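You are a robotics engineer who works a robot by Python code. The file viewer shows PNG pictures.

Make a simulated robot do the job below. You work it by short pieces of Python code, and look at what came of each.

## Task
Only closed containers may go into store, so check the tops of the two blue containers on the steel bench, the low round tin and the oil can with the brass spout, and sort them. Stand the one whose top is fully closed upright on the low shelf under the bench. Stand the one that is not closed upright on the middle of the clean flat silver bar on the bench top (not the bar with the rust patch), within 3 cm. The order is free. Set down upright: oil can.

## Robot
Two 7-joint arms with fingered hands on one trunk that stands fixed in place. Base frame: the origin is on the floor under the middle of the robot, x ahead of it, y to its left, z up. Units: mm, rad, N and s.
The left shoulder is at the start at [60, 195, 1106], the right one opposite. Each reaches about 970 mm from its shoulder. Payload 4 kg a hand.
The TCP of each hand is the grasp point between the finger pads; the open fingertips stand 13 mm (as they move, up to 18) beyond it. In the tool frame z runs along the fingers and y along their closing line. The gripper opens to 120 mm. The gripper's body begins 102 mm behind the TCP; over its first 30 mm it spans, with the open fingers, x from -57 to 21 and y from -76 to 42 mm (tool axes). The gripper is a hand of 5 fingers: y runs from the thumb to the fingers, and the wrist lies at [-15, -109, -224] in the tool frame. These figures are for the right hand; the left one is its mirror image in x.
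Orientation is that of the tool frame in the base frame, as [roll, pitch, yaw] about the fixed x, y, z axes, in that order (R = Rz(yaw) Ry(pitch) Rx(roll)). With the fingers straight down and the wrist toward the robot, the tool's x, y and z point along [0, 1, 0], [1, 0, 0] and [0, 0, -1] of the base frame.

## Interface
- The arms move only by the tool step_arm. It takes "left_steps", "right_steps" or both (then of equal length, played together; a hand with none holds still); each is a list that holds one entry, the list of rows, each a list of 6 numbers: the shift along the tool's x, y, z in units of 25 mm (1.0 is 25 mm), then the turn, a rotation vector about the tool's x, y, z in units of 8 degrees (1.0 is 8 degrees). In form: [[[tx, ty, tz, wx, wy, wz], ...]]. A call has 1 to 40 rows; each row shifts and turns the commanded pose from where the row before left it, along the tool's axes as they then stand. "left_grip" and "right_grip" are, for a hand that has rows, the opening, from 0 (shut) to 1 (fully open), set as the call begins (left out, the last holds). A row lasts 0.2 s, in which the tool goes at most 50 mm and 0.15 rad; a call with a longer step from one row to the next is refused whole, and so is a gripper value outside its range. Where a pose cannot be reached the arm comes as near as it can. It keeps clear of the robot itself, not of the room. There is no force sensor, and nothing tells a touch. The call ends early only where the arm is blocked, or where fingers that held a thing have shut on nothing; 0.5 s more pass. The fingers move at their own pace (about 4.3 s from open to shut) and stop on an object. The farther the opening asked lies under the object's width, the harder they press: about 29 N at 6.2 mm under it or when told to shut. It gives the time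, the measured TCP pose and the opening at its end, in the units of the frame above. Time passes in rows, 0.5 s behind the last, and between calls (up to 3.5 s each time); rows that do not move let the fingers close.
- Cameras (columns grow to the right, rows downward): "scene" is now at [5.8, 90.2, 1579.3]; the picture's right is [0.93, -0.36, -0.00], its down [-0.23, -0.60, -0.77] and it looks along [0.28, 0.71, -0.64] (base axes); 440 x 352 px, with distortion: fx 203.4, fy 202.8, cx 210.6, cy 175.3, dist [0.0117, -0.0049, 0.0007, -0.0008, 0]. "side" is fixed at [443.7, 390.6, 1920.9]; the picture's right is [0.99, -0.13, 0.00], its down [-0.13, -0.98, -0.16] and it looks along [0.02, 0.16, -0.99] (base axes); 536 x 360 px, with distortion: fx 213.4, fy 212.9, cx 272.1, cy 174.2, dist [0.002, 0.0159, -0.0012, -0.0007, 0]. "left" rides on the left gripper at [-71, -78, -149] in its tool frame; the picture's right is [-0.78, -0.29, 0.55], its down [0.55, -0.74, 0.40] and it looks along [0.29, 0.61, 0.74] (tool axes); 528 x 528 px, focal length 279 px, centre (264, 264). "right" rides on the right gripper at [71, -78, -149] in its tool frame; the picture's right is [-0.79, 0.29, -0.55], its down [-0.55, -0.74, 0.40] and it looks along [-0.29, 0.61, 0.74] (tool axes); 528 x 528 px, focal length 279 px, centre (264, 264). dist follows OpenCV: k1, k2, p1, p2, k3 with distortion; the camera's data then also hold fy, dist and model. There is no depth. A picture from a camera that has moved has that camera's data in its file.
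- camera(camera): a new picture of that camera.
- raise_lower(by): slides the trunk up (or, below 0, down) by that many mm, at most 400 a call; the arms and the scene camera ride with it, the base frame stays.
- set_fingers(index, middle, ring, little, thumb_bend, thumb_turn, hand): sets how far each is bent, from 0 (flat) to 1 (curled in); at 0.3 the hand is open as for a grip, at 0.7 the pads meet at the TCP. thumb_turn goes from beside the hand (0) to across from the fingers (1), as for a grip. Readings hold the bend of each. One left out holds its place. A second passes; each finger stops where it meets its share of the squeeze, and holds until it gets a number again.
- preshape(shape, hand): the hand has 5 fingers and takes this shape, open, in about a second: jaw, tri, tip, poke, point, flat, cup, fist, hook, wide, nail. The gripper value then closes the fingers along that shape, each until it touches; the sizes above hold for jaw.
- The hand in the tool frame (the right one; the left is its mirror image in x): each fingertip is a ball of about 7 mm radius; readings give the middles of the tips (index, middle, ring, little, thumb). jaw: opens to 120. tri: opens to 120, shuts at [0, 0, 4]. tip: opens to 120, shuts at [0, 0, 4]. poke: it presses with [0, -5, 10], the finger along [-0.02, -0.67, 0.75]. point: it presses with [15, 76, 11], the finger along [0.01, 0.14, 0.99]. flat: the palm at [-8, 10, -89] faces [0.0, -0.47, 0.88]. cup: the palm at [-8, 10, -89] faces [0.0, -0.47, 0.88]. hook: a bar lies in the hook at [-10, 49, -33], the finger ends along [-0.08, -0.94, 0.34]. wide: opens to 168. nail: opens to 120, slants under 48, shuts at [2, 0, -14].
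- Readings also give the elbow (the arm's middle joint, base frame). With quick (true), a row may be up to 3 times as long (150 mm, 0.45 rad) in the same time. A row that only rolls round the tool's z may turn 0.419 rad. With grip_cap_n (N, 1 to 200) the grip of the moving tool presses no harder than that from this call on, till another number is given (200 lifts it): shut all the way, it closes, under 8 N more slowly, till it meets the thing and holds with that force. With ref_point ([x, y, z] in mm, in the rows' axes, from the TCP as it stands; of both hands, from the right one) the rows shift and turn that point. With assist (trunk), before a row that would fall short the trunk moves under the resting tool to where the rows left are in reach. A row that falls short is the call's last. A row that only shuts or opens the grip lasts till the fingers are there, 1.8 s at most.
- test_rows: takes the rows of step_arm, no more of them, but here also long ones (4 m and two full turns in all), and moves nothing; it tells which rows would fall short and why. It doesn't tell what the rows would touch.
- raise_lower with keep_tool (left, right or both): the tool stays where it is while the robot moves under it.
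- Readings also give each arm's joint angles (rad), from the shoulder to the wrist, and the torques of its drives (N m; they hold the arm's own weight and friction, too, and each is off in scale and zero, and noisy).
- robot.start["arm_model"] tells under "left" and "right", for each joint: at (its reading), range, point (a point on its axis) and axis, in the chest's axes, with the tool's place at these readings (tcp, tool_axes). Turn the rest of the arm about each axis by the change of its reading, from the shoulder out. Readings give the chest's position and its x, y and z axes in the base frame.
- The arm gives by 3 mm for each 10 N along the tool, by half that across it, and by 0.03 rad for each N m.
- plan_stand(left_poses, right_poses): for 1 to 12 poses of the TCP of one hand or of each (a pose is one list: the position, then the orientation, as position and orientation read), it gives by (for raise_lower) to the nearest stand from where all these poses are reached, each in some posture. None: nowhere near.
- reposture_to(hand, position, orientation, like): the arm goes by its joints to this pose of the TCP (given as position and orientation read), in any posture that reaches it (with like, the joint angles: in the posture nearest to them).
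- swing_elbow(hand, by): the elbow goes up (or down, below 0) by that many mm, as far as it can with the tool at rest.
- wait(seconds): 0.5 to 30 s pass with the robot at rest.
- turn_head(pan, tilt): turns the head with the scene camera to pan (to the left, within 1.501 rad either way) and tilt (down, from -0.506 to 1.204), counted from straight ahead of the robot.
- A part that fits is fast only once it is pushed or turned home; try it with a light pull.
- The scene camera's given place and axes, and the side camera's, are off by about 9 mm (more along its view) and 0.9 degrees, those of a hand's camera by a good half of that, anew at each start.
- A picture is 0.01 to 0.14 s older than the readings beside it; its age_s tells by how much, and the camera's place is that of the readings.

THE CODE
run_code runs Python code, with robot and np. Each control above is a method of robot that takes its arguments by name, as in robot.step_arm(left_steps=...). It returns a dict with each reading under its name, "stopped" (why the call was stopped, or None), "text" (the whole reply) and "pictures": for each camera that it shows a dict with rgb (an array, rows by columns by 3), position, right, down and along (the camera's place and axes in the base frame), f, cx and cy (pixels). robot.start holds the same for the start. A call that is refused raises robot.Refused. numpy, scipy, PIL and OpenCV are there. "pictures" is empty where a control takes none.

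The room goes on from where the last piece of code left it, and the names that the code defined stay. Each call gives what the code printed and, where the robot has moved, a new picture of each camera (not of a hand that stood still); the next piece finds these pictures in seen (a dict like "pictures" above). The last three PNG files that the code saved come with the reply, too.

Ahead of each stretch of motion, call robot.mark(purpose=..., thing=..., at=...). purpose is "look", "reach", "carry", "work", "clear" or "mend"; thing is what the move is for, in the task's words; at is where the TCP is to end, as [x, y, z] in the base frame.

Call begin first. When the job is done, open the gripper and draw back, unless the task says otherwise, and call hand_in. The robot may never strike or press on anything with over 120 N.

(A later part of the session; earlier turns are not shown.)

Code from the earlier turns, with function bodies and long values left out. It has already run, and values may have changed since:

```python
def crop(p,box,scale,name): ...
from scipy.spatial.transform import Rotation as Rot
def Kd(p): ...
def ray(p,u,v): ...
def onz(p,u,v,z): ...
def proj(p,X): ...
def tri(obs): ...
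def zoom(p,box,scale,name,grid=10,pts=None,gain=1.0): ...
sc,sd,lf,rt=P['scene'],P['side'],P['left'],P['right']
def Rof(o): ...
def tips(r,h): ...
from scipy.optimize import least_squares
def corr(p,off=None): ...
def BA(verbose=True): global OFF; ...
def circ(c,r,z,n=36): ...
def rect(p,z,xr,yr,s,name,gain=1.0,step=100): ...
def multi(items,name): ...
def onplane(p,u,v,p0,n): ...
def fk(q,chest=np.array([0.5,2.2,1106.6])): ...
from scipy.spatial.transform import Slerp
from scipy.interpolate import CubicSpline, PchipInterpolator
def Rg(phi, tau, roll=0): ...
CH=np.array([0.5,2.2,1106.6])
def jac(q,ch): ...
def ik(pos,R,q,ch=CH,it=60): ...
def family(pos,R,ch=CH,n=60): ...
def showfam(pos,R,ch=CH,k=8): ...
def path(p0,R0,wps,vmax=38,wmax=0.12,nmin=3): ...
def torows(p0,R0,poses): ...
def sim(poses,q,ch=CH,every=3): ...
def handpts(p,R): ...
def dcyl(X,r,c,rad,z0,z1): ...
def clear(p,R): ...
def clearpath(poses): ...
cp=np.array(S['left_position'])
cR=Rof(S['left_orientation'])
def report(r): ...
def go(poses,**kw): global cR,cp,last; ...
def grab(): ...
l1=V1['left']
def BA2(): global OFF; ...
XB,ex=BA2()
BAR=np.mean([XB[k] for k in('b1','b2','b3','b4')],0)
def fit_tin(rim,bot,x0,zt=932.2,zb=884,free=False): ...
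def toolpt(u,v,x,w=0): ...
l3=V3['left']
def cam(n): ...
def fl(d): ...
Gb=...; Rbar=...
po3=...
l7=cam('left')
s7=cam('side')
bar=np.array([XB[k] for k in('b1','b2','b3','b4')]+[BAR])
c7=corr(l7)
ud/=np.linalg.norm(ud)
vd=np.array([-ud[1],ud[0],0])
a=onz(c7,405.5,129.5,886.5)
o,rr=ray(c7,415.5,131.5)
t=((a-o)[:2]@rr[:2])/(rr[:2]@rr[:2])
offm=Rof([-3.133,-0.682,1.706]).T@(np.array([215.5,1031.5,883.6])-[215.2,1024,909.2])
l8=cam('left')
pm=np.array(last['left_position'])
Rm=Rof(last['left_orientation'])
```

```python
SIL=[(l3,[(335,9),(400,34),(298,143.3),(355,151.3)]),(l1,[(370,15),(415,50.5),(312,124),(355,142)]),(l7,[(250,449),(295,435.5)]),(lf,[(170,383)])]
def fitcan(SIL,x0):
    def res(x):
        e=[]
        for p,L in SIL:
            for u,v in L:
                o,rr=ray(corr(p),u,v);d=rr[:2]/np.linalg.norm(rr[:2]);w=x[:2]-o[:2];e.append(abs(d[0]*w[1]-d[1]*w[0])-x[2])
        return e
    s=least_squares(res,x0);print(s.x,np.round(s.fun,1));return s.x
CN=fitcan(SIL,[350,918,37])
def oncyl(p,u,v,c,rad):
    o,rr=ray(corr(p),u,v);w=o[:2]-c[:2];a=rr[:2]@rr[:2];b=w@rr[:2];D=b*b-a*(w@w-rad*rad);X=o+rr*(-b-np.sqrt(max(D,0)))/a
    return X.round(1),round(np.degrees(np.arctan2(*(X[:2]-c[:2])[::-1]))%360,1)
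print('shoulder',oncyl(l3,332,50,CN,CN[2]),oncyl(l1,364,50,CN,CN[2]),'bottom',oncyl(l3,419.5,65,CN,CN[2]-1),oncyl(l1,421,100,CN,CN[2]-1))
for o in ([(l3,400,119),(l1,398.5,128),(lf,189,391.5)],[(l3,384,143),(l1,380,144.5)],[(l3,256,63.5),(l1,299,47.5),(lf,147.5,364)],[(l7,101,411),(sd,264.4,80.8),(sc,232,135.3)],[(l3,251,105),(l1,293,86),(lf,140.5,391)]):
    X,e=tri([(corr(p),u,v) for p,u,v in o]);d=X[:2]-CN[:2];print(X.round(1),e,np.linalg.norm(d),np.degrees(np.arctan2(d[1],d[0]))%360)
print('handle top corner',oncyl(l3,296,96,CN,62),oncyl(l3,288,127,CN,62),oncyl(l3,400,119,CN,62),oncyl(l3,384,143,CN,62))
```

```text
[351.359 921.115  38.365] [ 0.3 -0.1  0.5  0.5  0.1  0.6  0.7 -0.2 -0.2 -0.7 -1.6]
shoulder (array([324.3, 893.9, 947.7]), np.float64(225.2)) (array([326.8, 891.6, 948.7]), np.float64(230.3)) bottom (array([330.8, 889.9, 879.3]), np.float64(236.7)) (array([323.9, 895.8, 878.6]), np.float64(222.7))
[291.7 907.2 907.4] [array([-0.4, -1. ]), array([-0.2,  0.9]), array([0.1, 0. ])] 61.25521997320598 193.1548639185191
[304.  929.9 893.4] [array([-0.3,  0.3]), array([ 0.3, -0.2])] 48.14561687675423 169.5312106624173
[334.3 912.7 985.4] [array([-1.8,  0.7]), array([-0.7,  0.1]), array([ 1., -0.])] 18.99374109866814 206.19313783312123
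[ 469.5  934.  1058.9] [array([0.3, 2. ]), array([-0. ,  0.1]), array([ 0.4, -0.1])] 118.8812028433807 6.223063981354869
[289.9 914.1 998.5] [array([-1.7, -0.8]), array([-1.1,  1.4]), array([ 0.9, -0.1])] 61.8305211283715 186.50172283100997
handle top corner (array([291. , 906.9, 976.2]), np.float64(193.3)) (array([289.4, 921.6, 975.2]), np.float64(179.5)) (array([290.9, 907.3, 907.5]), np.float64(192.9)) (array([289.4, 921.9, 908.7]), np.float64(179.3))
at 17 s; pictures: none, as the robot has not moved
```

```python
CAN=np.array([351.4,921.]);TINB=np.array([401,767.])
def dbox(X,r,lo,hi):
    d=np.maximum(np.array(lo)-X,X-np.array(hi));return (np.linalg.norm(np.maximum(d,0),axis=1)+np.minimum(d.max(1),0)-r).min()
BOX=dict(top=([-1000,450,855],[1445,1100,886]),drawers=([-60,460,720],[1060,1000,860]),h1=([160,424,765],[305,470,790]),h2=([698,424,765],[845,470,790]),
 shelf=([-1000,490,235],[1400,800,262]),red=([60,585,260],[378,700,330]),tool=([585,575,260],[725,780,300]),back=([-1000,775,260],[1400,800,860]))
def armpts(pts):
    X=[];r=[]
    for a,b,rr in [(1,3,62),(3,4,68),(4,5,55)]:
        for t in np.linspace(0,1,7):X.append(pts[a]*(1-t)+pts[b]*t);r.append(rr)
    return np.array(X),np.array(r)
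def envclear(q,ch):
    p,R,pts,_=fk(q,ch);X,r=armpts(pts);H,hr=handpts(p,R)
    a={k:dbox(X,r,*b) for k,b in BOX.items()};h={k:dbox(H,hr,*b) for k,b in BOX.items() if k!='shelf'}
    ka=min(a,key=a.get);kh=min(h,key=h.get);return (ka,round(a[ka])),(kh,round(h[kh]))
for drop in (400,510):
  for pos in ([480,565,308],):
    for ph in (-10,10,30,50,70):
        ch=CH-[0,0,drop];f=family(pos,Rg(ph,22),ch,n=50)
        f=[(q,pts) for q,pts in f if q[1]>0 and envclear(q,ch)[0][1]>25]
        f.sort(key=lambda a:a[0][0]);print('--',drop,pos,ph,len(f))
        for q,pts in f[::max(1,len(f)//5)]:print('  ',q.round(2),'elb',pts[3].round(),'wr',pts[5].round(),envclear(q,ch))
```

```text
-- 400 [480, 565, 308] -10 3
   [ 0.07  2.01 -1.18  1.78  0.44 -1.41  2.36] elb [368. 194. 533.] wr [251. 495. 378.] (('red', 47), ('red', -23))
   [ 0.07  1.96 -1.45  1.92 -2.86  1.44 -0.5 ] elb [380. 206. 556.] wr [251. 495. 378.] (('red', 47), ('red', -23))
   [ 1.93  1.48  1.08  1.97 -0.56 -0.69  0.1 ] elb [-34. 522. 605.] wr [251. 495. 378.] (('drawers', 32), ('red', -23))
-- 400 [480, 565, 308] 10 3
   [-0.18  2.06 -1.11  1.82  0.76 -0.96  2.37] elb [364. 115. 545.] wr [289. 421. 378.] (('shelf', 80), ('red', -20))
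   [-0.18  2.06 -1.11  1.82  0.76 -0.96  2.37] elb [364. 115. 545.] wr [289. 421. 378.] (('shelf', 80), ('red', -20))
   [ 0.41  1.27 -0.4   1.9   0.32 -1.41  1.47] elb [371. 364. 723.] wr [289. 421. 378.] (('drawers', 27), ('red', -20))
-- 400 [480, 565, 308] 30 12
   [-0.36  2.06 -1.15  1.73  1.3  -0.45  2.01] elb [356.  63. 565.] wr [350. 364. 378.] (('shelf', 116), ('red', -10))
   [-0.13  1.6  -1.02  2.06 -2.39  0.9  -0.99] elb [412. 172. 683.] wr [350. 364. 378.] (('shelf', 116), ('red', -10))
   [ 0.09  1.42 -0.59  1.76  0.95 -1.11  1.53] elb [409. 254. 711.] wr [350. 364. 378.] (('shelf', 116), ('red', -10))
   [ 0.42  1.23 -0.22  1.79  0.74 -1.36  1.28] elb [371. 362. 734.] wr [350. 364. 378.] (('h1', 28), ('red', -10))
   [ 1.52  1.49  0.95  1.95 -0.12 -1.67  0.24] elb [109. 528. 594.] wr [350. 364. 378.] (('drawers', 36), ('red', -10))
   [ 1.58  1.56  0.69  1.87  2.86  1.65 -2.67] elb [ 82. 518. 562.] wr [350. 364. 378.] (('drawers', 58), ('red', -10))
-- 400 [480, 565, 308] 50 13
   [-0.23  1.62 -0.93  1.96 -1.71  0.66 -1.43] elb [408. 134. 688.] wr [426. 332. 378.] (('shelf', 141), ('red', 4))
   [-0.02  1.45 -0.68  1.56  1.57 -0.93  1.2 ] elb [413. 217. 713.] wr [426. 332. 378.] (('shelf', 141), ('red', 4))
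   [ 0.21  1.31 -0.38  1.57  1.32 -1.19  1.16] elb [399. 296. 730.] wr [426. 332. 378.] (('drawers', 91), ('red', 4))
   [ 0.32  1.28 -0.24  1.57  1.23 -1.29  1.13] elb [387. 329. 731.] wr [426. 332. 378.] (('drawers', 61), ('red', 4))
   [ 0.43  1.25 -0.1   1.58  1.13 -1.39  1.09] elb [373. 359. 728.] wr [426. 332. 378.] (('drawers', 32), ('red', 4))
   [ 1.52  1.87  0.95  1.71  2.86  1.92 -2.83] elb [106. 461. 477.] wr [426. 332. 378.] (('shelf', 92), ('red', 4))
   [ 1.52  1.87  0.95  1.71  2.86  1.92 -2.83] elb [106. 461. 477.] wr [426. 332. 378.] (('shelf', 92), ('red', 4))
-- 400 [480, 565, 308] 70 17
   [-0.37  2.01 -1.48  1.55 -2.86 -0.67  0.05] elb [369.  69. 591.] wr [509. 328. 378.] (('shelf', 144), ('red', 17))
   [-0.26  1.78 -1.25  1.44  2.86 -0.74  0.43] elb [399. 116. 647.] wr [509. 328. 378.] (('shelf', 144), ('red', 17))
   [-0.1   1.51 -0.7   1.68 -1.14  0.94 -1.94] elb [414. 184. 702.] wr [509. 328. 378.] (('shelf', 144), ('red', 17))
   [ 0.11  1.41 -0.57  1.3   1.93 -1.15  0.88] elb [408. 258. 711.] wr [509. 328. 378.] (('drawers', 124), ('red', 17))
   [ 0.32  1.29 -0.21  1.7  -1.61  1.39 -1.84] elb [388. 327. 726.] wr [509. 328. 378.] (('drawers', 65), ('red', 17))
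   [ 0.39  1.28 -0.13  1.7  -1.67  1.46 -1.85] elb [379. 348. 722.] wr [509. 328. 378.] (('drawers', 44), ('red', 17))
-- 510 [480, 565, 308] -10 4
   [ 0.01  1.65 -1.15  2.08  0.17 -1.54  2.28] elb [409. 217. 544.] wr [251. 495. 378.] (('red', 47), ('red', -23))
   [ 1.99  1.23  1.23  2.16 -0.27 -0.72  0.04] elb [-43. 534. 587.] wr [251. 495. 378.] (('red', 47), ('red', -23))
   [ 2.    1.25  1.24  2.16 -0.25 -0.71  0.  ] elb [-48. 533. 580.] wr [251. 495. 378.] (('red', 47), ('red', -23))
   [ 2.16  1.73  1.54  2.07  0.2  -0.52 -0.87] elb [-103.  468.  439.] wr [251. 495. 378.] (('red', 47), ('red', -23))
-- 510 [480, 565, 308] 10 3
   [-0.3   1.97 -1.22  2.11  0.53 -1.01  2.61] elb [375.  88. 478.] wr [289. 421. 378.] (('shelf', 80), ('red', -20))
   [ 1.71  1.12  1.06  2.23 -0.08 -1.3   0.22] elb [ 46. 549. 613.] wr [289. 421. 378.] (('drawers', 39), ('red', -20))
   [ 1.94  1.46  1.32  2.24 -0.14 -1.19 -0.19] elb [-33. 526. 507.] wr [289. 421. 378.] (('shelf', 80), ('red', -20))
-- 510 [480, 565, 308] 30 11
   [-0.52  2.06 -1.24  2.03  0.75 -0.39  2.6 ] elb [342.  21. 474.] wr [350. 364. 378.] (('shelf', 116), ('red', -10))
   [-0.06  1.14 -0.67  2.01  0.91 -1.06  1.5 ] elb [392. 242. 710.] wr [350. 364. 378.] (('shelf', 116), ('red', -10))
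   [-0.01  1.1  -0.62  2.01  0.9  -1.1   1.46] elb [387. 259. 716.] wr [350. 364. 378.] (('shelf', 116), ('red', -10))
   [ 0.23  0.96 -0.35  2.03  0.81 -1.26  1.27] elb [357. 332. 733.] wr [350. 364. 378.] (('h1', 42), ('red', -10))
   [ 1.53  1.25  1.09  2.15  0.11 -1.73  0.21] elb [105. 546. 571.] wr [350. 364. 378.] (('drawers', 81), ('red', -10))
   [ 1.71  1.54  0.95  2.12  2.86  1.7  -2.96] elb [ 40. 524. 465.] wr [350. 364. 378.] (('red', 53), ('red', -10))
-- 510 [480, 565, 308] 50 13
   [-0.57  1.85 -1.47  2.06 -2.83 -0.05 -0.27] elb [364.  20. 554.] wr [426. 332. 378.] (('shelf', 141), ('red', 4))
   [-0.54  1.8  -1.44  1.95  2.86 -0.15  0.29] elb [372.  32. 568.] wr [426. 332. 378.] (('shelf', 141), ('red', 4))
   [-0.37  1.44 -1.08  1.81  1.84 -0.58  1.07] elb [399. 115. 657.] wr [426. 332. 378.] (('shelf', 141), ('red', 4))
   [-0.22  1.24 -0.84  1.8   1.6  -0.82  1.13] elb [399. 182. 698.] wr [426. 332. 378.] (('shelf', 141), ('red', 4))
   [ 0.03  1.05 -0.5   1.81  1.38 -1.12  1.1 ] elb [381. 272. 725.] wr [426. 332. 378.] (('h1', 107), ('red', 4))
   [ 0.07  1.03 -0.45  1.81  1.35 -1.16  1.09] elb [377. 285. 726.] wr [426. 332. 378.] (('h1', 93), ('red', 4))
   [ 1.21  1.2   0.95  1.91  0.5  -1.98  0.49] elb [208. 517. 594.] wr [426. 332. 378.] (('drawers', 58), ('red', 4))
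-- 510 [480, 565, 308] 70 22
   [-0.51  1.85 -1.54  1.79 -2.86 -0.6  -0.15] elb [373.  38. 550.] wr [509. 328. 378.] (('shelf', 144), ('red', 17))
   [-0.35  1.42 -0.92  1.9  -0.96  0.77 -2.12] elb [400. 118. 659.] wr [509. 328. 378.] (('shelf', 144), ('red', 17))
   [-0.09  1.18 -0.72  1.55  1.99 -1.09  0.79] elb [397. 228. 700.] wr [509. 328. 378.] (('shelf', 144), ('red', 17))
   [ 0.08  1.09 -0.47  1.54  1.79 -1.25  0.85] elb [385. 281. 707.] wr [509. 328. 378.] (('drawers', 106), ('red', 17))
   [ 0.39  1.03 -0.02  1.54  1.5  -1.53  0.87] elb [356. 362. 696.] wr [509. 328. 378.] (('drawers', 32), ('red', 17))
   [ 0.92  1.18  0.74  1.57  0.95 -2.    0.7 ] elb [284. 469. 614.] wr [509. 328. 378.] (('drawers', 38), ('red', 17))
at 17 s; pictures: none, as the robot has not moved
```

```python
hdir=np.array([np.cos(np.radians(6.3)),np.sin(np.radians(6.3))])
SP=np.array([np.r_[CAN+hdir*a,884+h] for a,h in [(0,100),(0,120),(8,140),(25,160),(50,172),(85,178),(119,175),(-20,122),(-40,122),(-60,115)]])
def clear(p,R):
    X,r=handpts(p,R)
    return dict(bolt=dcyl(X,r,[60,965],11,884,978),tin=dcyl(X,r,TINB,45,884,939),can=dcyl(X,r,CAN,38,884,955),handle=dcyl(X,r,CAN-55*hdir,8,905,980),
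       spout=(np.linalg.norm(X[:,None]-SP[None],axis=2)-r[:,None]).min()-6,pipe=dcyl(X,r,[-45,835],25,884,960),bench=(X[:,2]-r-884).min())
Rcan=Rg(26,22);fw=np.array([np.cos(np.radians(26)),np.sin(np.radians(26)),0])
Gc=np.r_[CAN,931]-2*fw;preC=Gc-120*Rcan[:,2]
qn=np.array(last['left_joint angles'])
f=[(q,pts) for q,pts in family(preC,Rcan,n=120) if q[1]>0 and q[5]<0 and 0.4<q[0]<1.4]
f.sort(key=lambda a:a[0][0])
for q,pts in f:print(q.round(2),pts[3].round())
for up in ([0,-12,70],[-30,-25,100]):
    qa,e,_=ik(cp+up,cR,qn);print('start',qa.round(2))
    for qb,_ in f[::max(1,len(f)//3)]:
        ps=[fk(qa+(qb-qa)*t)[:2] for t in np.linspace(0,1,21)]
        print(qb.round(2),fl(clearpath(ps)));print('   ',[p.round().astype(int).tolist() for p,R in ps[::4]], sum(Rot.from_matrix(a[1].T@b[1]).magnitude() for a,b in zip(ps[:-1],ps[1:])).round(2),Rot.from_matrix(cR.T@Rcan).magnitude())
print(fl(clearpath(path(preC,Rcan,[(Gc,Rcan)],vmax=10))))
```

```text
[ 0.51  1.05 -1.3   1.89 -0.24 -1.13  2.32] [ 312.  425. 1201.]
[ 0.59  0.78 -1.05  1.9  -0.29 -1.02  2.03] [ 258.  439. 1271.]
[ 0.63  0.72 -0.97  1.9  -0.3  -0.99  1.96] [ 241.  442. 1285.]
[ 0.64  0.71 -0.96  1.9  -0.3  -0.99  1.94] [ 239.  443. 1287.]
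[ 0.64  0.71 -0.96  1.9  -0.3  -0.99  1.94] [ 238.  443. 1288.]
[ 0.65  0.69 -0.94  1.9  -0.3  -0.98  1.92] [ 233.  444. 1291.]
[ 0.66  0.68 -0.92  1.9  -0.3  -0.98  1.91] [ 231.  444. 1292.]
[ 0.68  0.66 -0.89  1.9  -0.3  -0.96  1.88] [ 224.  446. 1297.]
[ 0.7   0.64 -0.85  1.9  -0.31 -0.95  1.85] [ 217.  447. 1302.]
[ 0.74  0.6  -0.79  1.9  -0.31 -0.94  1.81] [ 206.  449. 1308.]
[ 0.74  1.93 -2.02  1.82  0.13 -1.28 -3.  ] [284. 394. 919.]
[ 0.74  1.93 -2.02  1.82  0.13 -1.28 -3.  ] [284. 394. 919.]
[ 0.74  1.93 -2.02  1.82  0.13 -1.28 -3.  ] [284. 394. 919.]
[ 0.74  1.93 -2.02  1.82  0.13 -1.28 -3.  ] [284. 394. 919.]
[ 0.77  0.58 -0.74  1.9  -0.31 -0.92  1.77] [ 196.  450. 1312.]
[ 0.8   0.56 -0.69  1.9  -0.31 -0.91  1.74] [ 189.  451. 1316.]
[ 0.85  0.54 -0.63  1.9  -0.3  -0.89  1.7 ] [ 179.  453. 1320.]
[ 0.88  0.52 -0.58  1.9  -0.3  -0.88  1.67] [ 172.  454. 1323.]
[ 0.9   0.51 -0.56  1.9  -0.3  -0.88  1.66] [ 168.  454. 1324.]
[ 0.98  0.48 -0.45  1.9  -0.3  -0.85  1.6 ] [ 153.  456. 1328.]
[ 1.08  0.45 -0.32  1.9  -0.29 -0.83  1.53] [ 136.  458. 1332.]
[ 1.14  0.44 -0.25  1.9  -0.29 -0.82  1.5 ] [ 127.  459. 1334.]
[ 1.31  0.42 -0.05  1.9  -0.27 -0.78  1.4 ] [ 104.  462. 1336.]
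[ 1.35  0.42  0.01  1.9  -0.27 -0.77  1.38] [  98.  463. 1337.]
[ 1.36  0.42  0.02  1.9  -0.26 -0.77  1.37] [  97.  463. 1337.]
start [ 0.68  0.28 -0.45  1.61  1.2   0.52 -2.57]
[ 0.51  1.05 -1.3   1.89 -0.24 -1.13  2.32] {'bolt': 21.8, 'tin': -33.1, 'can': 43.4, 'handle': 47.2, 'spout': 58.1, 'pipe': 97.5, 'bench': -43.9}
Traceback (most recent call last):
  File "code30", line 18, in <module>
    print(qb.round(2),fl(clearpath(ps)));print('   ',[p.round().astype(int).tolist() for p,R in ps[::4]], sum(Rot.from_matrix(a[1].T@b[1]).magnitude() for a,b in zip(ps[:-1],ps[1:])).round(2),Rot.from_matrix(cR.T@Rcan).magnitude())
                                                                                                          ^^^^^^^^^^^^^^^^^^^^^^^^^^^^^^^^^^^^^^^^^^^^^^^^^^^^^^^^^^^^^^^^^^^^^^^^^^^^^^^^^^
AttributeError: 'float' object has no attribute 'round'
at 17 s; pictures: none, as the robot has not moved
```

```python
def wristpath(qa,qb,Pfun,N=120,ch=CH,shape=(1,1,1)):
    out=[]
    for t in np.linspace(0,1,N):
        q=qa+(qb-qa)*t
        for j in range(3):q[4+j]=qa[4+j]+(qb-qa)[4+j]*t**shape[j]
        for _ in range(15):
            p,R,pts,J=jac(q,ch);e=(Pfun(t)-p)/300
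            if np.linalg.norm(e)<1e-5:break
            q[:4]+=np.linalg.pinv(J[:3,:4])@e
        out.append((Pfun(t),fk(q,ch)[1],q))
    return out
def resample(poses,vmax=35,wmax=0.135):
    Ps=np.array([a[0] for a in poses]);Rs=Rot.from_matrix([a[1] for a in poses])
    d=np.hypot(np.linalg.norm(np.diff(Ps,axis=0),axis=1)/vmax,(Rs[:-1].inv()*Rs[1:]).magnitude()/wmax)+1e-6
    s=np.r_[0,np.cumsum(d)];n=int(np.ceil(s[-1]+2.5))
    k=np.arange(n)+0.5;w=np.minimum(1,np.minimum(k,n-k)/2.5);t=np.clip(np.cumsum(w)/w.sum()*s[-1],0,s[-1])
    rr=Slerp(s,Rs)(t);return [(np.array([np.interp(t[i],s,Ps[:,j]) for j in range(3)]),rr[i].as_matrix()) for i in range(n)]
up=cp+[-2,-12,68]
qa,e,_=ik(up,cR,qn)
qb,e,_=ik(preC,Rcan,np.array([0.98,0.48,-0.45,1.9,-0.3,-0.85,1.6]))
Pf=CubicSpline([0,.2,.55,1],[up,[385,752,1025],[305,790,1045],preC],bc_type='natural')
for shape in [(1,1,1),(1,1.4,1),(0.8,1.6,1)]:
    wp=wristpath(qa,qb,Pf,shape=shape)
    dense=[(cp+(up-cp)*t,cR) for t in np.linspace(0,1,10)[:-1]]+[(a,b) for a,b,_ in wp[:-1]]+[(preC,Rcan)]
    po4=resample(dense,vmax=30)
    print(shape,len(po4),sum(Rot.from_matrix(a[1].T@b[1]).magnitude() for a,b in zip(po4[:-1],po4[1:])),Rot.from_matrix(cR.T@Rcan).magnitude(),fl(clearpath(po4)))
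    q=sim(po4,qn,every=2)
print(fl(clearpath(path(preC,Rcan,[(Gc,Rcan)],vmax=10))))
```

```text
(1, 1, 1) 28 2.8151168138357323 2.643109607858471 {'bolt': 88.3, 'tin': 2.4, 'can': 83.9, 'handle': 51.7, 'spout': 39.6, 'pipe': 143.9, 'bench': 19.1}
0 [400. 761. 918.] [ 0.8   0.42 -0.4   1.57  1.42  0.56 -2.8 ] 0.0 elb [ 170.  428. 1350.]
2 [399. 752. 964.] [ 0.72  0.32 -0.44  1.6   1.27  0.53 -2.64] 0.0 elb [ 156.  405. 1376.]
4 [396. 749. 995.] [ 0.62  0.25 -0.49  1.61  1.14  0.45 -2.33] 0.0 elb [ 146.  388. 1392.]
6 [ 391.  750. 1015.] [ 0.52  0.21 -0.56  1.63  1.06  0.35 -2.01] 0.0 elb [ 140.  376. 1401.]
8 [ 380.  754. 1030.] [ 0.43  0.17 -0.63  1.66  1.    0.25 -1.72] 0.0 elb [ 132.  367. 1409.]
10 [ 364.  760. 1040.] [ 0.36  0.14 -0.71  1.69  0.98  0.16 -1.49] 0.0 elb [ 122.  361. 1414.]
12 [ 345.  768. 1046.] [ 0.39  0.1  -0.71  1.72  1.1   0.09 -1.41] 0.0 elb [ 110.  359. 1418.]
14 [ 324.  778. 1048.] [ 0.62  0.08 -0.59  1.73  1.69  0.12 -1.83] 0.0 elb [  94.  363. 1418.]
16 [ 304.  791. 1045.] [ 0.64  0.08 -0.71  1.81  2.24  0.23 -2.17] 0.0 elb [  90.  366. 1417.]
18 [ 287.  805. 1037.] [ 0.68  0.12 -0.76  1.86  2.46  0.36 -2.15] 0.0 elb [  96.  373. 1411.]
20 [ 274.  821. 1025.] [ 0.75  0.19 -0.77  1.87  2.53  0.49 -1.96] 0.0 elb [ 109.  389. 1400.]
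22 [ 264.  839. 1009.] [ 0.85  0.28 -0.74  1.85  2.54  0.61 -1.7 ] 0.0 elb [ 121.  412. 1381.]
24 [256. 856. 992.] [ 0.97  0.38 -0.69  1.8   2.52  0.73 -1.41] 0.0 elb [ 129.  438. 1356.]
26 [250. 870. 978.] [ 1.06  0.46 -0.63  1.73  2.48  0.81 -1.18] 0.0 elb [ 129.  461. 1332.]
27 [250. 871. 976.] [ 1.08  0.47 -0.63  1.72  2.48  0.82 -1.15] 0.0 elb [ 129.  463. 1329.]
(1, 1.4, 1) 28 2.834266315780758 2.643109607858471 {'bolt': 88.3, 'tin': 2.4, 'can': 83.8, 'handle': 51.3, 'spout': 37.8, 'pipe': 143.9, 'bench': 19.1}
0 [400. 761. 918.] [ 0.8   0.42 -0.4   1.57  1.42  0.56 -2.8 ] 0.0 elb [ 170.  428. 1350.]
2 [399. 752. 964.] [ 0.72  0.32 -0.44  1.6   1.27  0.53 -2.64] 0.0 elb [ 156.  405. 1376.]
4 [396. 749. 996.] [ 0.63  0.26 -0.49  1.59  1.14  0.51 -2.32] 0.0 elb [ 147.  390. 1390.]
6 [ 390.  750. 1016.] [ 0.55  0.22 -0.56  1.59  1.04  0.45 -1.97] 0.0 elb [ 142.  380. 1398.]
8 [ 379.  754. 1031.] [ 0.47  0.19 -0.63  1.61  0.96  0.38 -1.66] 0.0 elb [ 136.  372. 1405.]
10 [ 362.  760. 1041.] [ 0.39  0.16 -0.72  1.63  0.9   0.3  -1.37] 0.0 elb [ 129.  365. 1411.]
12 [ 343.  769. 1046.] [ 0.33  0.14 -0.8   1.67  0.87  0.22 -1.14] 0.0 elb [ 122.  361. 1414.]
14 [ 322.  779. 1048.] [ 0.32  0.12 -0.84  1.7   0.95  0.15 -1.01] 0.0 elb [ 115.  360. 1416.]
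16 [ 303.  791. 1045.] [ 0.54  0.11 -0.7   1.7   1.3   0.11 -1.17] 0.0 elb [ 104.  366. 1415.]
18 [ 287.  805. 1037.] [ 0.71  0.12 -0.68  1.75  2.01  0.21 -1.68] 0.0 elb [  98.  375. 1410.]
20 [ 274.  822. 1025.] [ 0.73  0.18 -0.77  1.81  2.34  0.37 -1.76] 0.0 elb [ 109.  387. 1401.]
22 [ 264.  839. 1009.] [ 0.81  0.27 -0.77  1.82  2.46  0.53 -1.6 ] 0.0 elb [ 123.  408. 1384.]
24 [256. 856. 992.] [ 0.93  0.38 -0.73  1.79  2.49  0.69 -1.37] 0.0 elb [ 133.  436. 1357.]
26 [250. 870. 978.] [ 1.03  0.47 -0.68  1.73  2.48  0.81 -1.16] 0.0 elb [ 135.  460. 1331.]
27 [250. 871. 976.] [ 1.04  0.48 -0.67  1.72  2.48  0.83 -1.13] 0.0 elb [ 135.  463. 1328.]
(0.8, 1.6, 1) 28 2.851970739734064 2.643109607858471 {'bolt': 88.3, 'tin': 2.4, 'can': 83.5, 'handle': 49.6, 'spout': 35.5, 'pipe': 143.9, 'bench': 19.2}
0 [400. 760. 918.] [ 0.8   0.42 -0.4   1.57  1.42  0.56 -2.8 ] 0.0 elb [ 170.  428. 1350.]
2 [399. 752. 964.] [ 0.72  0.31 -0.44  1.6   1.27  0.53 -2.64] 0.0 elb [ 156.  405. 1376.]
4 [ 395.  750. 1002.] [ 0.59  0.26 -0.52  1.58  1.04  0.52 -2.23] 0.0 elb [ 149.  387. 1392.]
6 [ 387.  751. 1023.] [ 0.49  0.23 -0.61  1.57  0.92  0.47 -1.86] 0.0 elb [ 145.  377. 1399.]
8 [ 372.  756. 1036.] [ 0.4   0.2  -0.7   1.59  0.83  0.41 -1.55] 0.0 elb [ 140.  369. 1406.]
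10 [ 354.  764. 1044.] [ 0.33  0.18 -0.79  1.62  0.79  0.34 -1.28] 0.0 elb [ 134.  363. 1410.]
12 [ 334.  773. 1047.] [ 0.27  0.16 -0.88  1.65  0.79  0.26 -1.07] 0.0 elb [ 129.  360. 1414.]
14 [ 315.  783. 1047.] [ 0.27  0.15 -0.92  1.67  0.87  0.19 -0.94] 0.0 elb [ 124.  360. 1415.]
16 [ 298.  796. 1043.] [ 0.45  0.13 -0.8   1.68  1.13  0.13 -1.01] 0.0 elb [ 113.  366. 1413.]
18 [ 283.  810. 1034.] [ 0.72  0.14 -0.66  1.7   1.78  0.19 -1.46] 0.0 elb [ 103.  378. 1408.]
20 [ 272.  825. 1022.] [ 0.76  0.19 -0.74  1.76  2.2   0.35 -1.63] 0.0 elb [ 111.  391. 1398.]
22 [ 263.  841. 1007.] [ 0.83  0.28 -0.76  1.79  2.38  0.51 -1.54] 0.0 elb [ 123.  410. 1382.]
24 [255. 857. 991.] [ 0.93  0.38 -0.72  1.77  2.45  0.68 -1.34] 0.0 elb [ 133.  436. 1357.]
26 [250. 870. 978.] [ 1.03  0.47 -0.68  1.73  2.48  0.81 -1.16] 0.0 elb [ 135.  460. 1331.]
27 [250. 871. 976.] [ 1.04  0.48 -0.67  1.72  2.48  0.83 -1.13] 0.0 elb [ 135.  463. 1328.]
{'bolt': 89.5, 'tin': 40.2, 'can': 12.2, 'handle': 14.0, 'spout': 17.5, 'pipe': 145.7, 'bench': 6.7}
at 17 s; pictures: none, as the robot has not moved
```

```python
wp=wristpath(qa,qb,Pf,shape=(0.8,1.6,1))
for cut in (50,62):
    dense=[(cp+(up-cp)*t,cR) for t in np.linspace(0,1,10)[:-1]]+[(a,b) for a,b,_ in wp[:cut]]
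    po4=resample(dense,vmax=30);q=sim(po4,qn,every=20)
    for qs in ([0.98,0.48,-0.45,1.9,-0.3,-0.85,1.6],[0.74,0.6,-0.79,1.9,-0.31,-0.94,1.81]):
        qb2,e,_=ik(preC,Rcan,np.array(qs))
        ps=[fk(q+(qb2-q)*t)[:2] for t in np.linspace(0,1,21)]
        print(cut,len(po4),qb2.round(2),fl(clearpath(ps)));print('   ',[p.round().astype(int).tolist() for p,R in ps[::4]], sum(Rot.from_matrix(a[1].T@b[1]).magnitude() for a,b in zip(ps[:-1],ps[1:])),Rot.from_matrix(po4[-1][1].T@Rcan).magnitude())
```

```text
0 [400. 761. 918.] [ 0.8   0.42 -0.4   1.57  1.42  0.56 -2.8 ] 0.0 elb [ 171.  428. 1350.]
13 [ 339.  770. 1047.] [ 0.28  0.16 -0.86  1.64  0.78  0.28 -1.11] 0.0 elb [ 130.  360. 1413.]
50 14 [ 0.98  0.48 -0.45  1.9  -0.3  -0.85  1.6 ] {'bolt': 80.0, 'tin': 83.7, 'can': 66.3, 'handle': 36.2, 'spout': 15.6, 'pipe': 143.9, 'bench': 51.6}
    [[339, 770, 1047], [290, 809, 1016], [258, 845, 1000], [244, 871, 991], [244, 881, 984], [250, 871, 976]] 1.893175304042825 1.6749506371899108
50 14 [ 0.74  0.6  -0.79  1.9  -0.31 -0.94  1.81] {'bolt': 76.7, 'tin': 83.7, 'can': 67.9, 'handle': 39.1, 'spout': 18.6, 'pipe': 143.9, 'bench': 51.7}
    [[339, 770, 1047], [284, 813, 1015], [249, 853, 1002], [235, 881, 997], [240, 888, 991], [250, 871, 976]] 1.954593952853895 1.6749506371899108
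0 [400. 761. 918.] [ 0.8   0.42 -0.4   1.57  1.42  0.56 -2.8 ] 0.0 elb [ 171.  429. 1350.]
16 [ 314.  784. 1047.] [ 0.28  0.15 -0.92  1.68  0.88  0.18 -0.94] 0.0 elb [ 123.  360. 1415.]
62 17 [ 0.98  0.48 -0.45  1.9  -0.3  -0.85  1.6 ] {'bolt': 73.9, 'tin': 83.7, 'can': 83.0, 'handle': 53.1, 'spout': 33.3, 'pipe': 142.7, 'bench': 51.6}
    [[314, 784, 1047], [267, 819, 1021], [237, 853, 1008], [228, 876, 999], [235, 884, 989], [250, 871, 976]] 1.6060428534520506 1.3792431677869479
62 17 [ 0.74  0.6  -0.79  1.9  -0.31 -0.94  1.81] {'bolt': 71.4, 'tin': 83.7, 'can': 81.4, 'handle': 55.5, 'spout': 35.9, 'pipe': 142.5, 'bench': 51.7}
    [[314, 784, 1047], [260, 824, 1020], [227, 861, 1011], [219, 886, 1008], [231, 890, 998], [250, 871, 976]] 1.6768668120839767 1.3792431677869479
at 17 s; pictures: none, as the robot has not moved
```

```python
dense=[(cp+(up-cp)*t,cR) for t in np.linspace(0,1,10)[:-1]]+[(a,b) for a,b,_ in wp[:60]]
po4=resample(dense,vmax=30)
robot.mark(purpose='clear',thing='low round tin',at=[float(v) for v in po4[-1][0].round()])
r=go([(cp,cR)],left_grip=1.0)
if r['left_opening']>110:
    r=go(po4)
```

```text
t 19.0 stopped None
  left_position [397.7, 760.2, 914.1]
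  left_orientation [-3.138, -0.683, 1.31]
  left_opening 110.9
  left_bend [0.3, 0.3, 0.3, 0.31, 0.37, 0.99]
  left_fingertips [[-5.3, 66.7, 4.3], [11.1, 67.4, 4.9], [27.4, 68.3, 0.1], [43.2, 68.7, -18.4], [0.0, -67.5, 1.5]]
  left_joint angles [0.806, 0.41, -0.401, 1.58, 1.433, 0.553, -2.822]
  left_joint torques [-3.16, -19.37, -0.09, -8.16, 0.62, 0.47, 0.13]
  left_elbow [169.7, 426.3, 1351.2]
  chest position [1.7, 2.3, 1106.3]
  trunk travel left (down, up) [-528.0, 62.0]
  err [-2.8 -1.3  2.1] [0.003 0.002 0.003]
t 22.7 stopped None
  left_position [316.3, 780.2, 1050.8]
  left_orientation [2.853, 0.014, 2.546]
  left_opening 120.0
  left_bend [0.3, 0.3, 0.3, 0.31, 0.29, 0.97]
  left_fingertips [[-5.3, 66.7, 4.3], [11.1, 67.4, 4.9], [27.4, 68.3, 0.1], [43.2, 68.7, -18.4], [-1.3, -66.6, 1.4]]
  left_joint angles [0.192, 0.134, -0.983, 1.686, 0.794, 0.194, -0.904]
  left_joint torques [-2.72, -8.86, -0.14, -9.77, -0.41, -0.65, 0.1]
  left_elbow [119.2, 354.4, 1416.8]
  chest position [1.2, 1.6, 1105.5]
  trunk travel left (down, up) [-528.0, 62.0]
  err [-1.3 -1.6  3.6] [ 0.     0.004 -0.002]
at 23 s; pictures: scene, left, side
```

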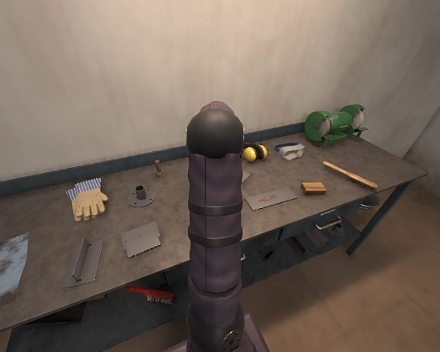

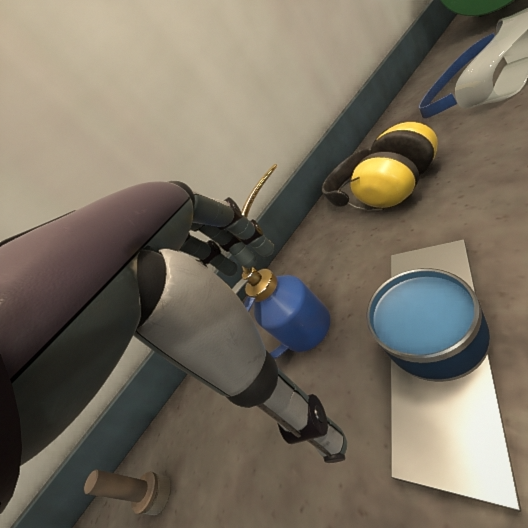

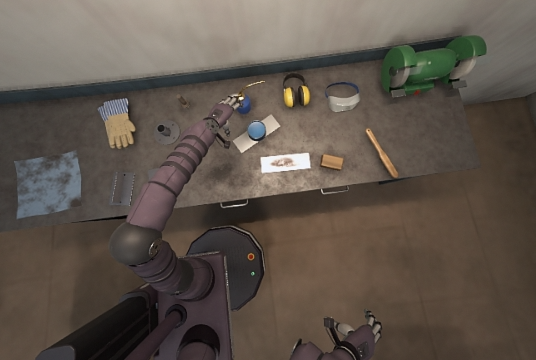

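```python
V9=grab();l9=V9['left'];c9=corr(l9)
bc=np.array([onz(c9,u,v,890) for u,v in [(391,255),(464,239),(519,510),(391.5,477)]]);print(bc,bc.mean(0))
tc=np.array([onz(c9,u,v,938) for u,v in [(368.5,314),(481,318),(425,269.5),(425,359.5)]]);print(tc.mean(0))
can=np.vstack([circ(CAN,38,884,24),circ(CAN,38,948,24),circ(CAN,17,985,12)])
multi([(c9,(220,150,528,528),2.8,np.vstack([can,circ(bc.mean(0),44.5,938)]))],'a.png')
qn=np.array(last['left_joint angles'])
qb2,e,_=ik(preC,Rcan,np.array([0.8,0.56,-0.69,1.9,-0.31,-0.91,1.74]))
ps=[fk(qn+(qb2-qn)*t)[:2] for t in np.linspace(0,1,21)]
print(qb2,fl(clearpath(ps)),[p.round().astype(int).tolist() for p,R in ps[::4]])
```

```text
[[484.258 859.998 890.   ]
 [521.952 790.628 890.   ]
 [313.261 677.584 890.   ]
 [276.073 746.007 890.   ]] [398.886 768.554 890.   ]
[400.594 766.356 938.   ]
[ 0.804  0.559 -0.694  1.904 -0.306 -0.909  1.74 ] {'bolt': 77.3, 'tin': 83.7, 'can': 81.3, 'handle': 58.0, 'spout': 41.3, 'pipe': 143.9, 'bench': 51.6} [[314, 779, 1053], [268, 820, 1030], [240, 856, 1020], [232, 881, 1012], [239, 886, 999], [250, 871, 976]]
at 23 s; pictures: a.png
```

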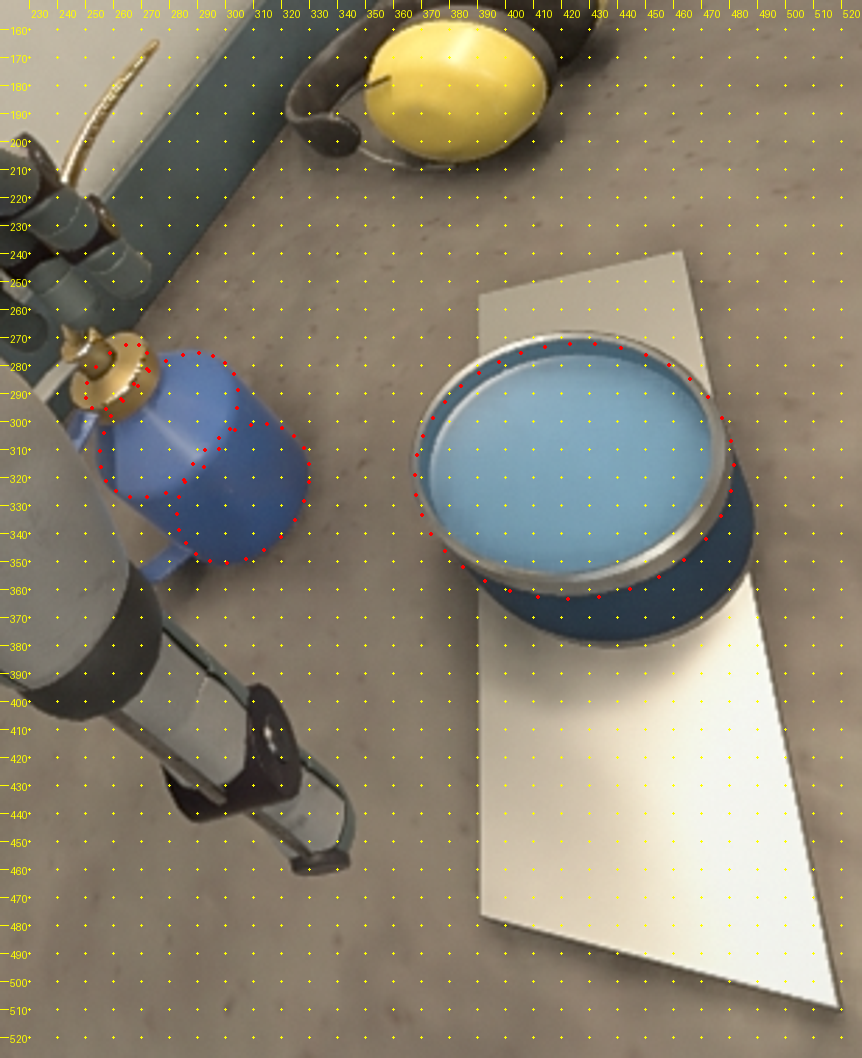

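```python
robot.mark(purpose='reach',thing='oil can',at=[float(v) for v in Gc.round()])
r=robot.reposture_to(hand='left',position=[float(v) for v in preC],orientation=[float(v) for v in Rot.from_matrix(Rcan).as_euler('xyz')],like=[float(v) for v in qb2])
cp,cR=preC.copy(),Rcan.copy();last=r;report(r)
l10=cam('left')
multi([(corr(l10),(150,100,450,480),2.6,np.vstack([can,SP]))],'a.png')
```

```text
t 26.5 stopped None
  left_position [250.8, 870.4, 975.5]
  left_orientation [-3.136, 1.183, -2.683]
  left_opening 120.0
  left_bend [0.3, 0.3, 0.3, 0.31, 0.29, 0.97]
  left_fingertips [[-5.3, 66.7, 4.3], [11.1, 67.4, 4.9], [27.4, 68.3, 0.1], [43.2, 68.7, -18.4], [0.0, -67.5, 1.0]]
  left_joint angles [0.833, 0.527, -0.653, 1.911, -0.312, -0.894, 1.71]
  left_joint torques [-1.33, -18.42, -3.23, -6.46, 0.03, -1.24, 0.02]
  left_elbow [180.9, 451.7, 1321.4]
  chest position [1.2, 1.8, 1105.6]
  trunk travel left (down, up) [-528.0, 62.0]
  err [ 1.2 -0.9 -0.5] [-0.004  0.003 -0.   ]
at 26 s; pictures: scene, left, side, a.png
```

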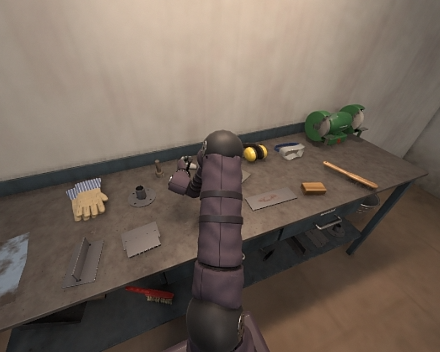

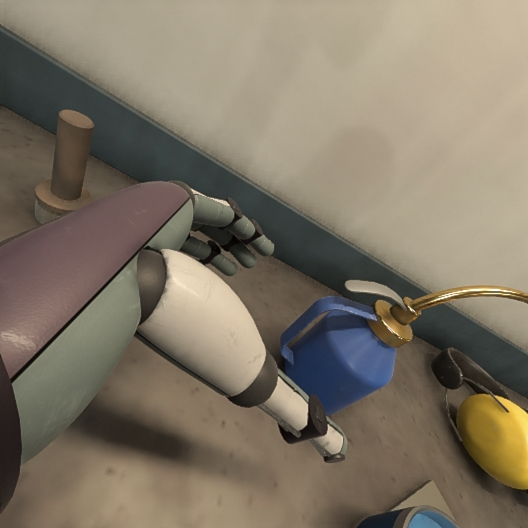

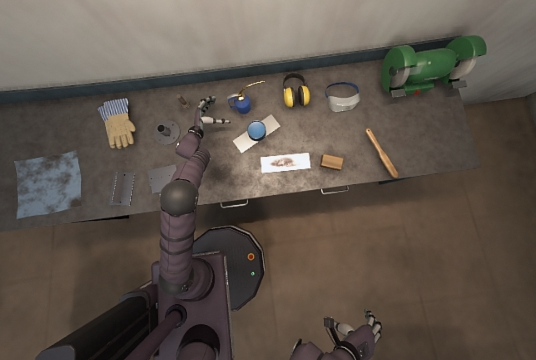

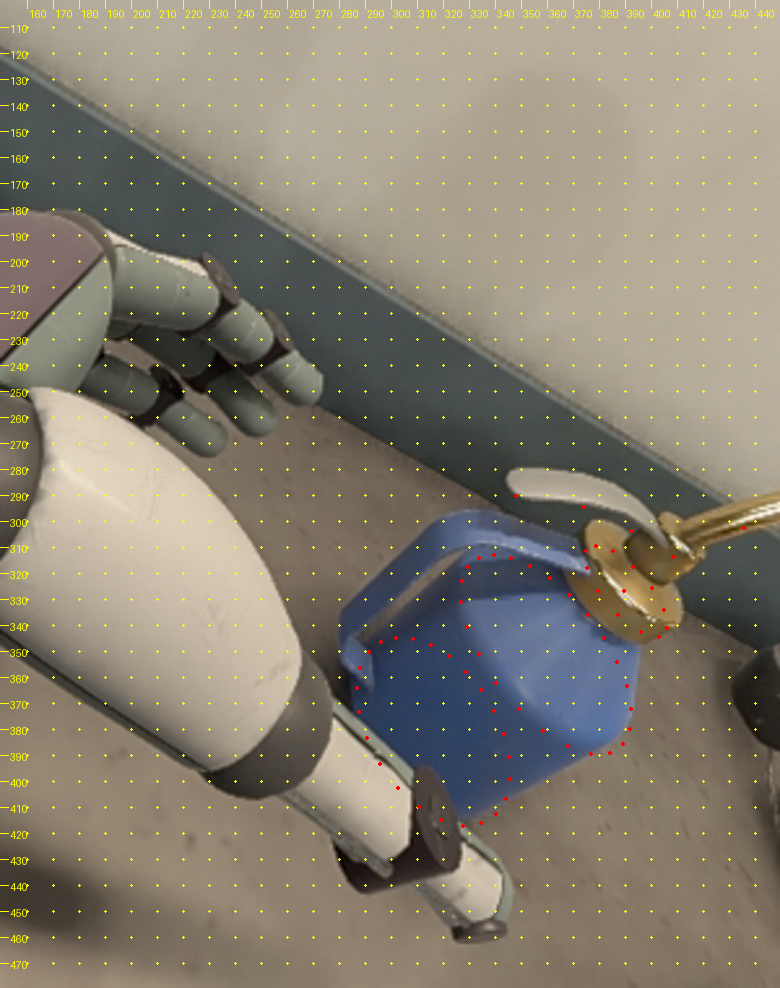

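```python
r=go(path(cp,cR,[(Gc-40*Rcan[:,2],Rcan)],vmax=20))
l11=cam('left')
multi([(corr(l11),(150,100,450,480),2.6,np.vstack([can,SP]))],'a.png')
```

```text
t 28.1 stopped None
  left_position [317.4, 902.9, 944.8]
  left_orientation [-3.141, 1.183, -2.687]
  left_opening 120.0
  left_bend [0.3, 0.3, 0.3, 0.31, 0.29, 0.97]
  left_fingertips [[-5.3, 66.7, 4.3], [11.1, 67.4, 4.9], [27.4, 68.3, 0.1], [43.2, 68.7, -18.4], [0.0, -67.5, 1.0]]
  left_joint angles [0.81, 0.679, -0.597, 1.698, -0.178, -0.787, 1.679]
  left_joint torques [-3.44, -19.98, -3.75, -7.45, 0.07, -1.1, -0.03]
  left_elbow [214.0, 463.9, 1277.6]
  chest position [1.4, 2.0, 1105.6]
  trunk travel left (down, up) [-528.0, 62.0]
  err [ 1.1 -1.  -1.2] [-0.002  0.003  0.   ]
at 28 s; pictures: scene, left, side, a.png
```

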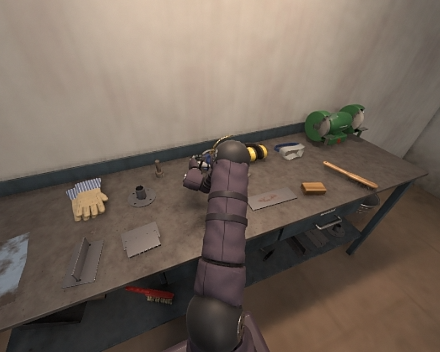

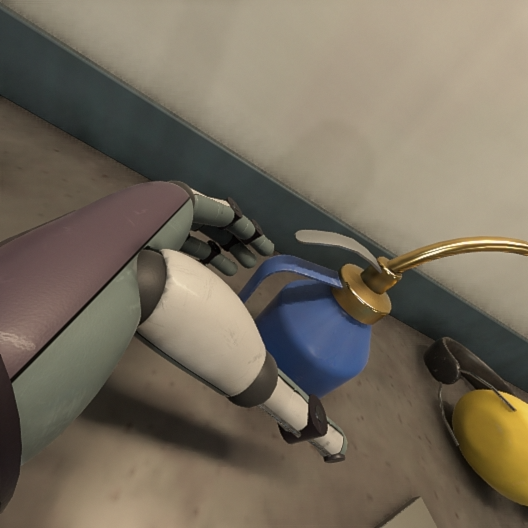

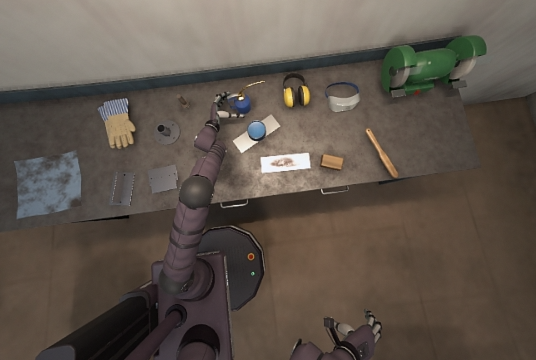

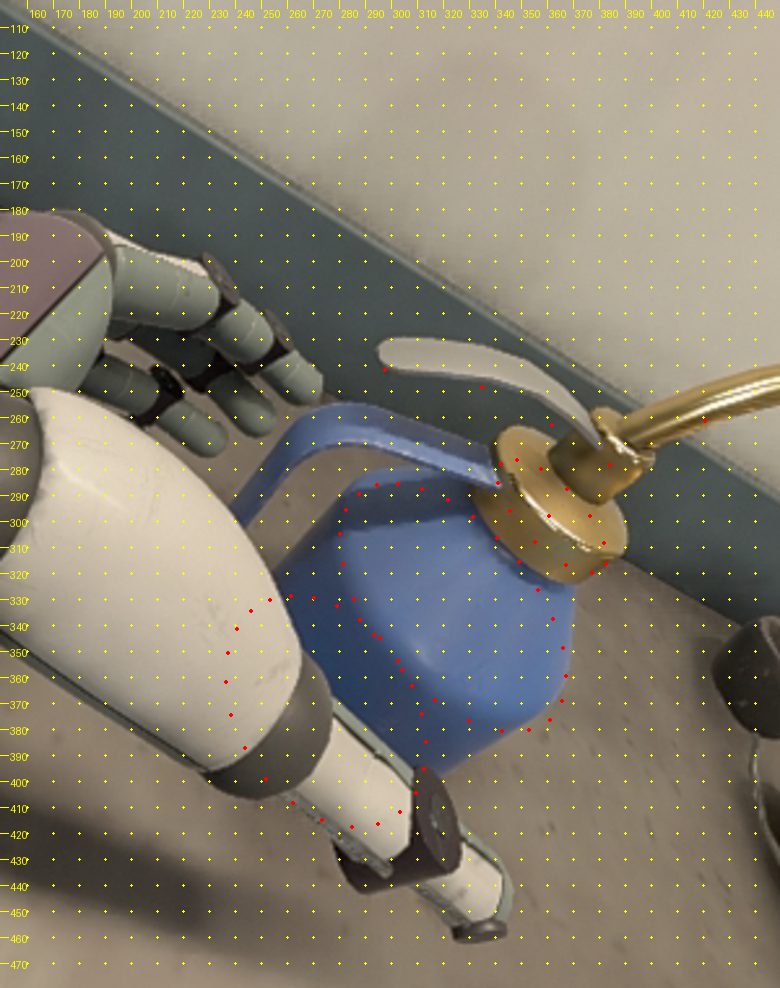

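```python
Gc2=Gc+[-1.5,2.3,0.5]
r=go(path(cp,cR,[(Gc2,Rcan)],vmax=14),left_grip=0.87)
l12=cam('left')
multi([(corr(l12),(150,100,450,480),2.6,np.vstack([can,SP]))],'a.png')
print(tips(last,'left'))
```

```text
t 29.4 stopped None
  left_position [347.9, 921.4, 930.6]
  left_orientation [-3.141, 1.183, -2.687]
  left_opening 103.7
  left_bend [0.35, 0.35, 0.35, 0.35, 0.36, 0.98]
  left_fingertips [[-5.2, 59.0, 5.2], [10.8, 58.9, 4.6], [27.1, 60.2, 0.2], [41.1, 63.6, -14.3], [-0.3, -60.3, 4.7]]
  left_joint angles [0.812, 0.761, -0.578, 1.566, -0.124, -0.721, 1.667]
  left_joint torques [-3.31, -21.18, -3.62, -7.49, 0.0, -1.14, -0.06]
  left_elbow [230.5, 468.4, 1254.1]
  chest position [1.5, 2.0, 1105.6]
  trunk travel left (down, up) [-528.0, 62.0]
  err [-0.2 -1.  -0.9] [-0.002  0.003  0.   ]
[[328.115 977.397 933.434]
 [322.224 974.406 918.849]
 [312.455 971.082 905.423]
 [294.144 965.926 897.945]
 [378.36  869.167 929.114]]
at 29 s; pictures: scene, left, side, a.png
```

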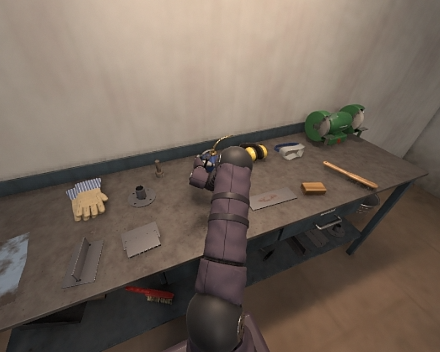

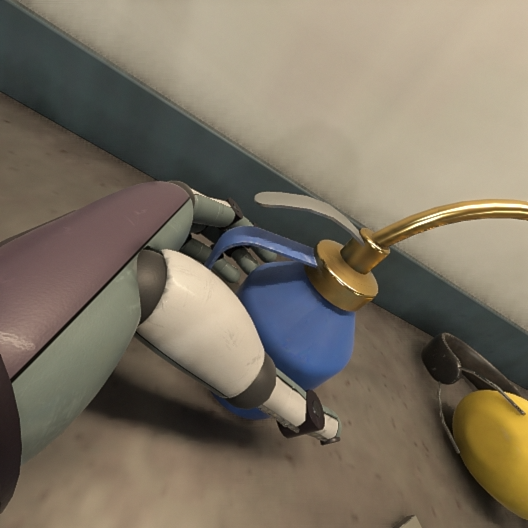

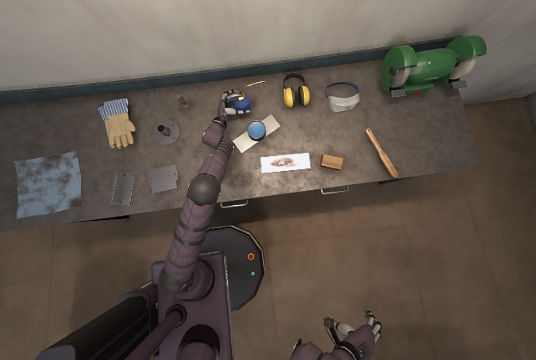

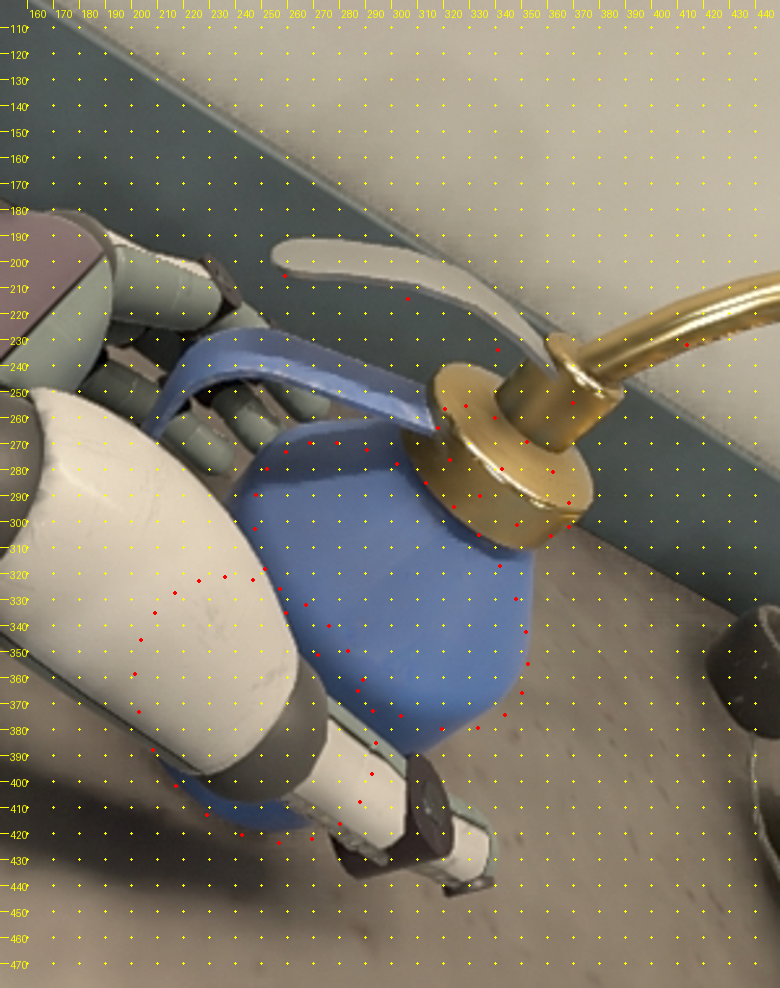

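```python
r=go([(cp,cR)],left_grip=0.45,grip_cap_n=25)
l13=cam('left');Gmeas=last
multi([(corr(l12),(170,170,430,460),2.7,None),(corr(l13),(170,170,430,460),2.7,tips(last,'left'))],'a.png')
print(tips(last,'left'),np.linalg.norm(tips(last,'left')[:,:2]-CAN-[-1,2],axis=1))
```

```text
t 30.7 stopped None
  left_position [348.2, 921.4, 930.9]
  left_orientation [3.138, 1.182, -2.693]
  left_opening 70.0
  left_bend [0.47, 0.46, 0.47, 0.49, 0.47, 1.0]
  left_fingertips [[-6.8, 42.6, 4.9], [11.3, 44.1, 4.3], [27.1, 43.2, 0.2], [41.6, 42.8, -14.9], [-0.5, -41.8, 4.4]]
  left_joint angles [0.81, 0.761, -0.578, 1.566, -0.122, -0.723, 1.665]
  left_joint torques [-2.45, -21.1, -4.52, -7.42, 0.03, -1.1, 0.05]
  left_elbow [228.4, 468.2, 1252.9]
  chest position [1.5, 1.9, 1105.6]
  trunk travel left (down, up) [-528.0, 62.0]
  err [ 0.1 -1.  -0.6] [-0.001  0.005 -0.002]
[[335.998 962.824 935.393]
 [328.661 960.955 918.873]
 [320.245 955.889 905.806]
 [302.9   947.036 898.111]
 [370.286 885.659 929.638]] [42.348 43.74  44.621 53.235 42.307]
at 31 s; pictures: scene, left, side, a.png
```

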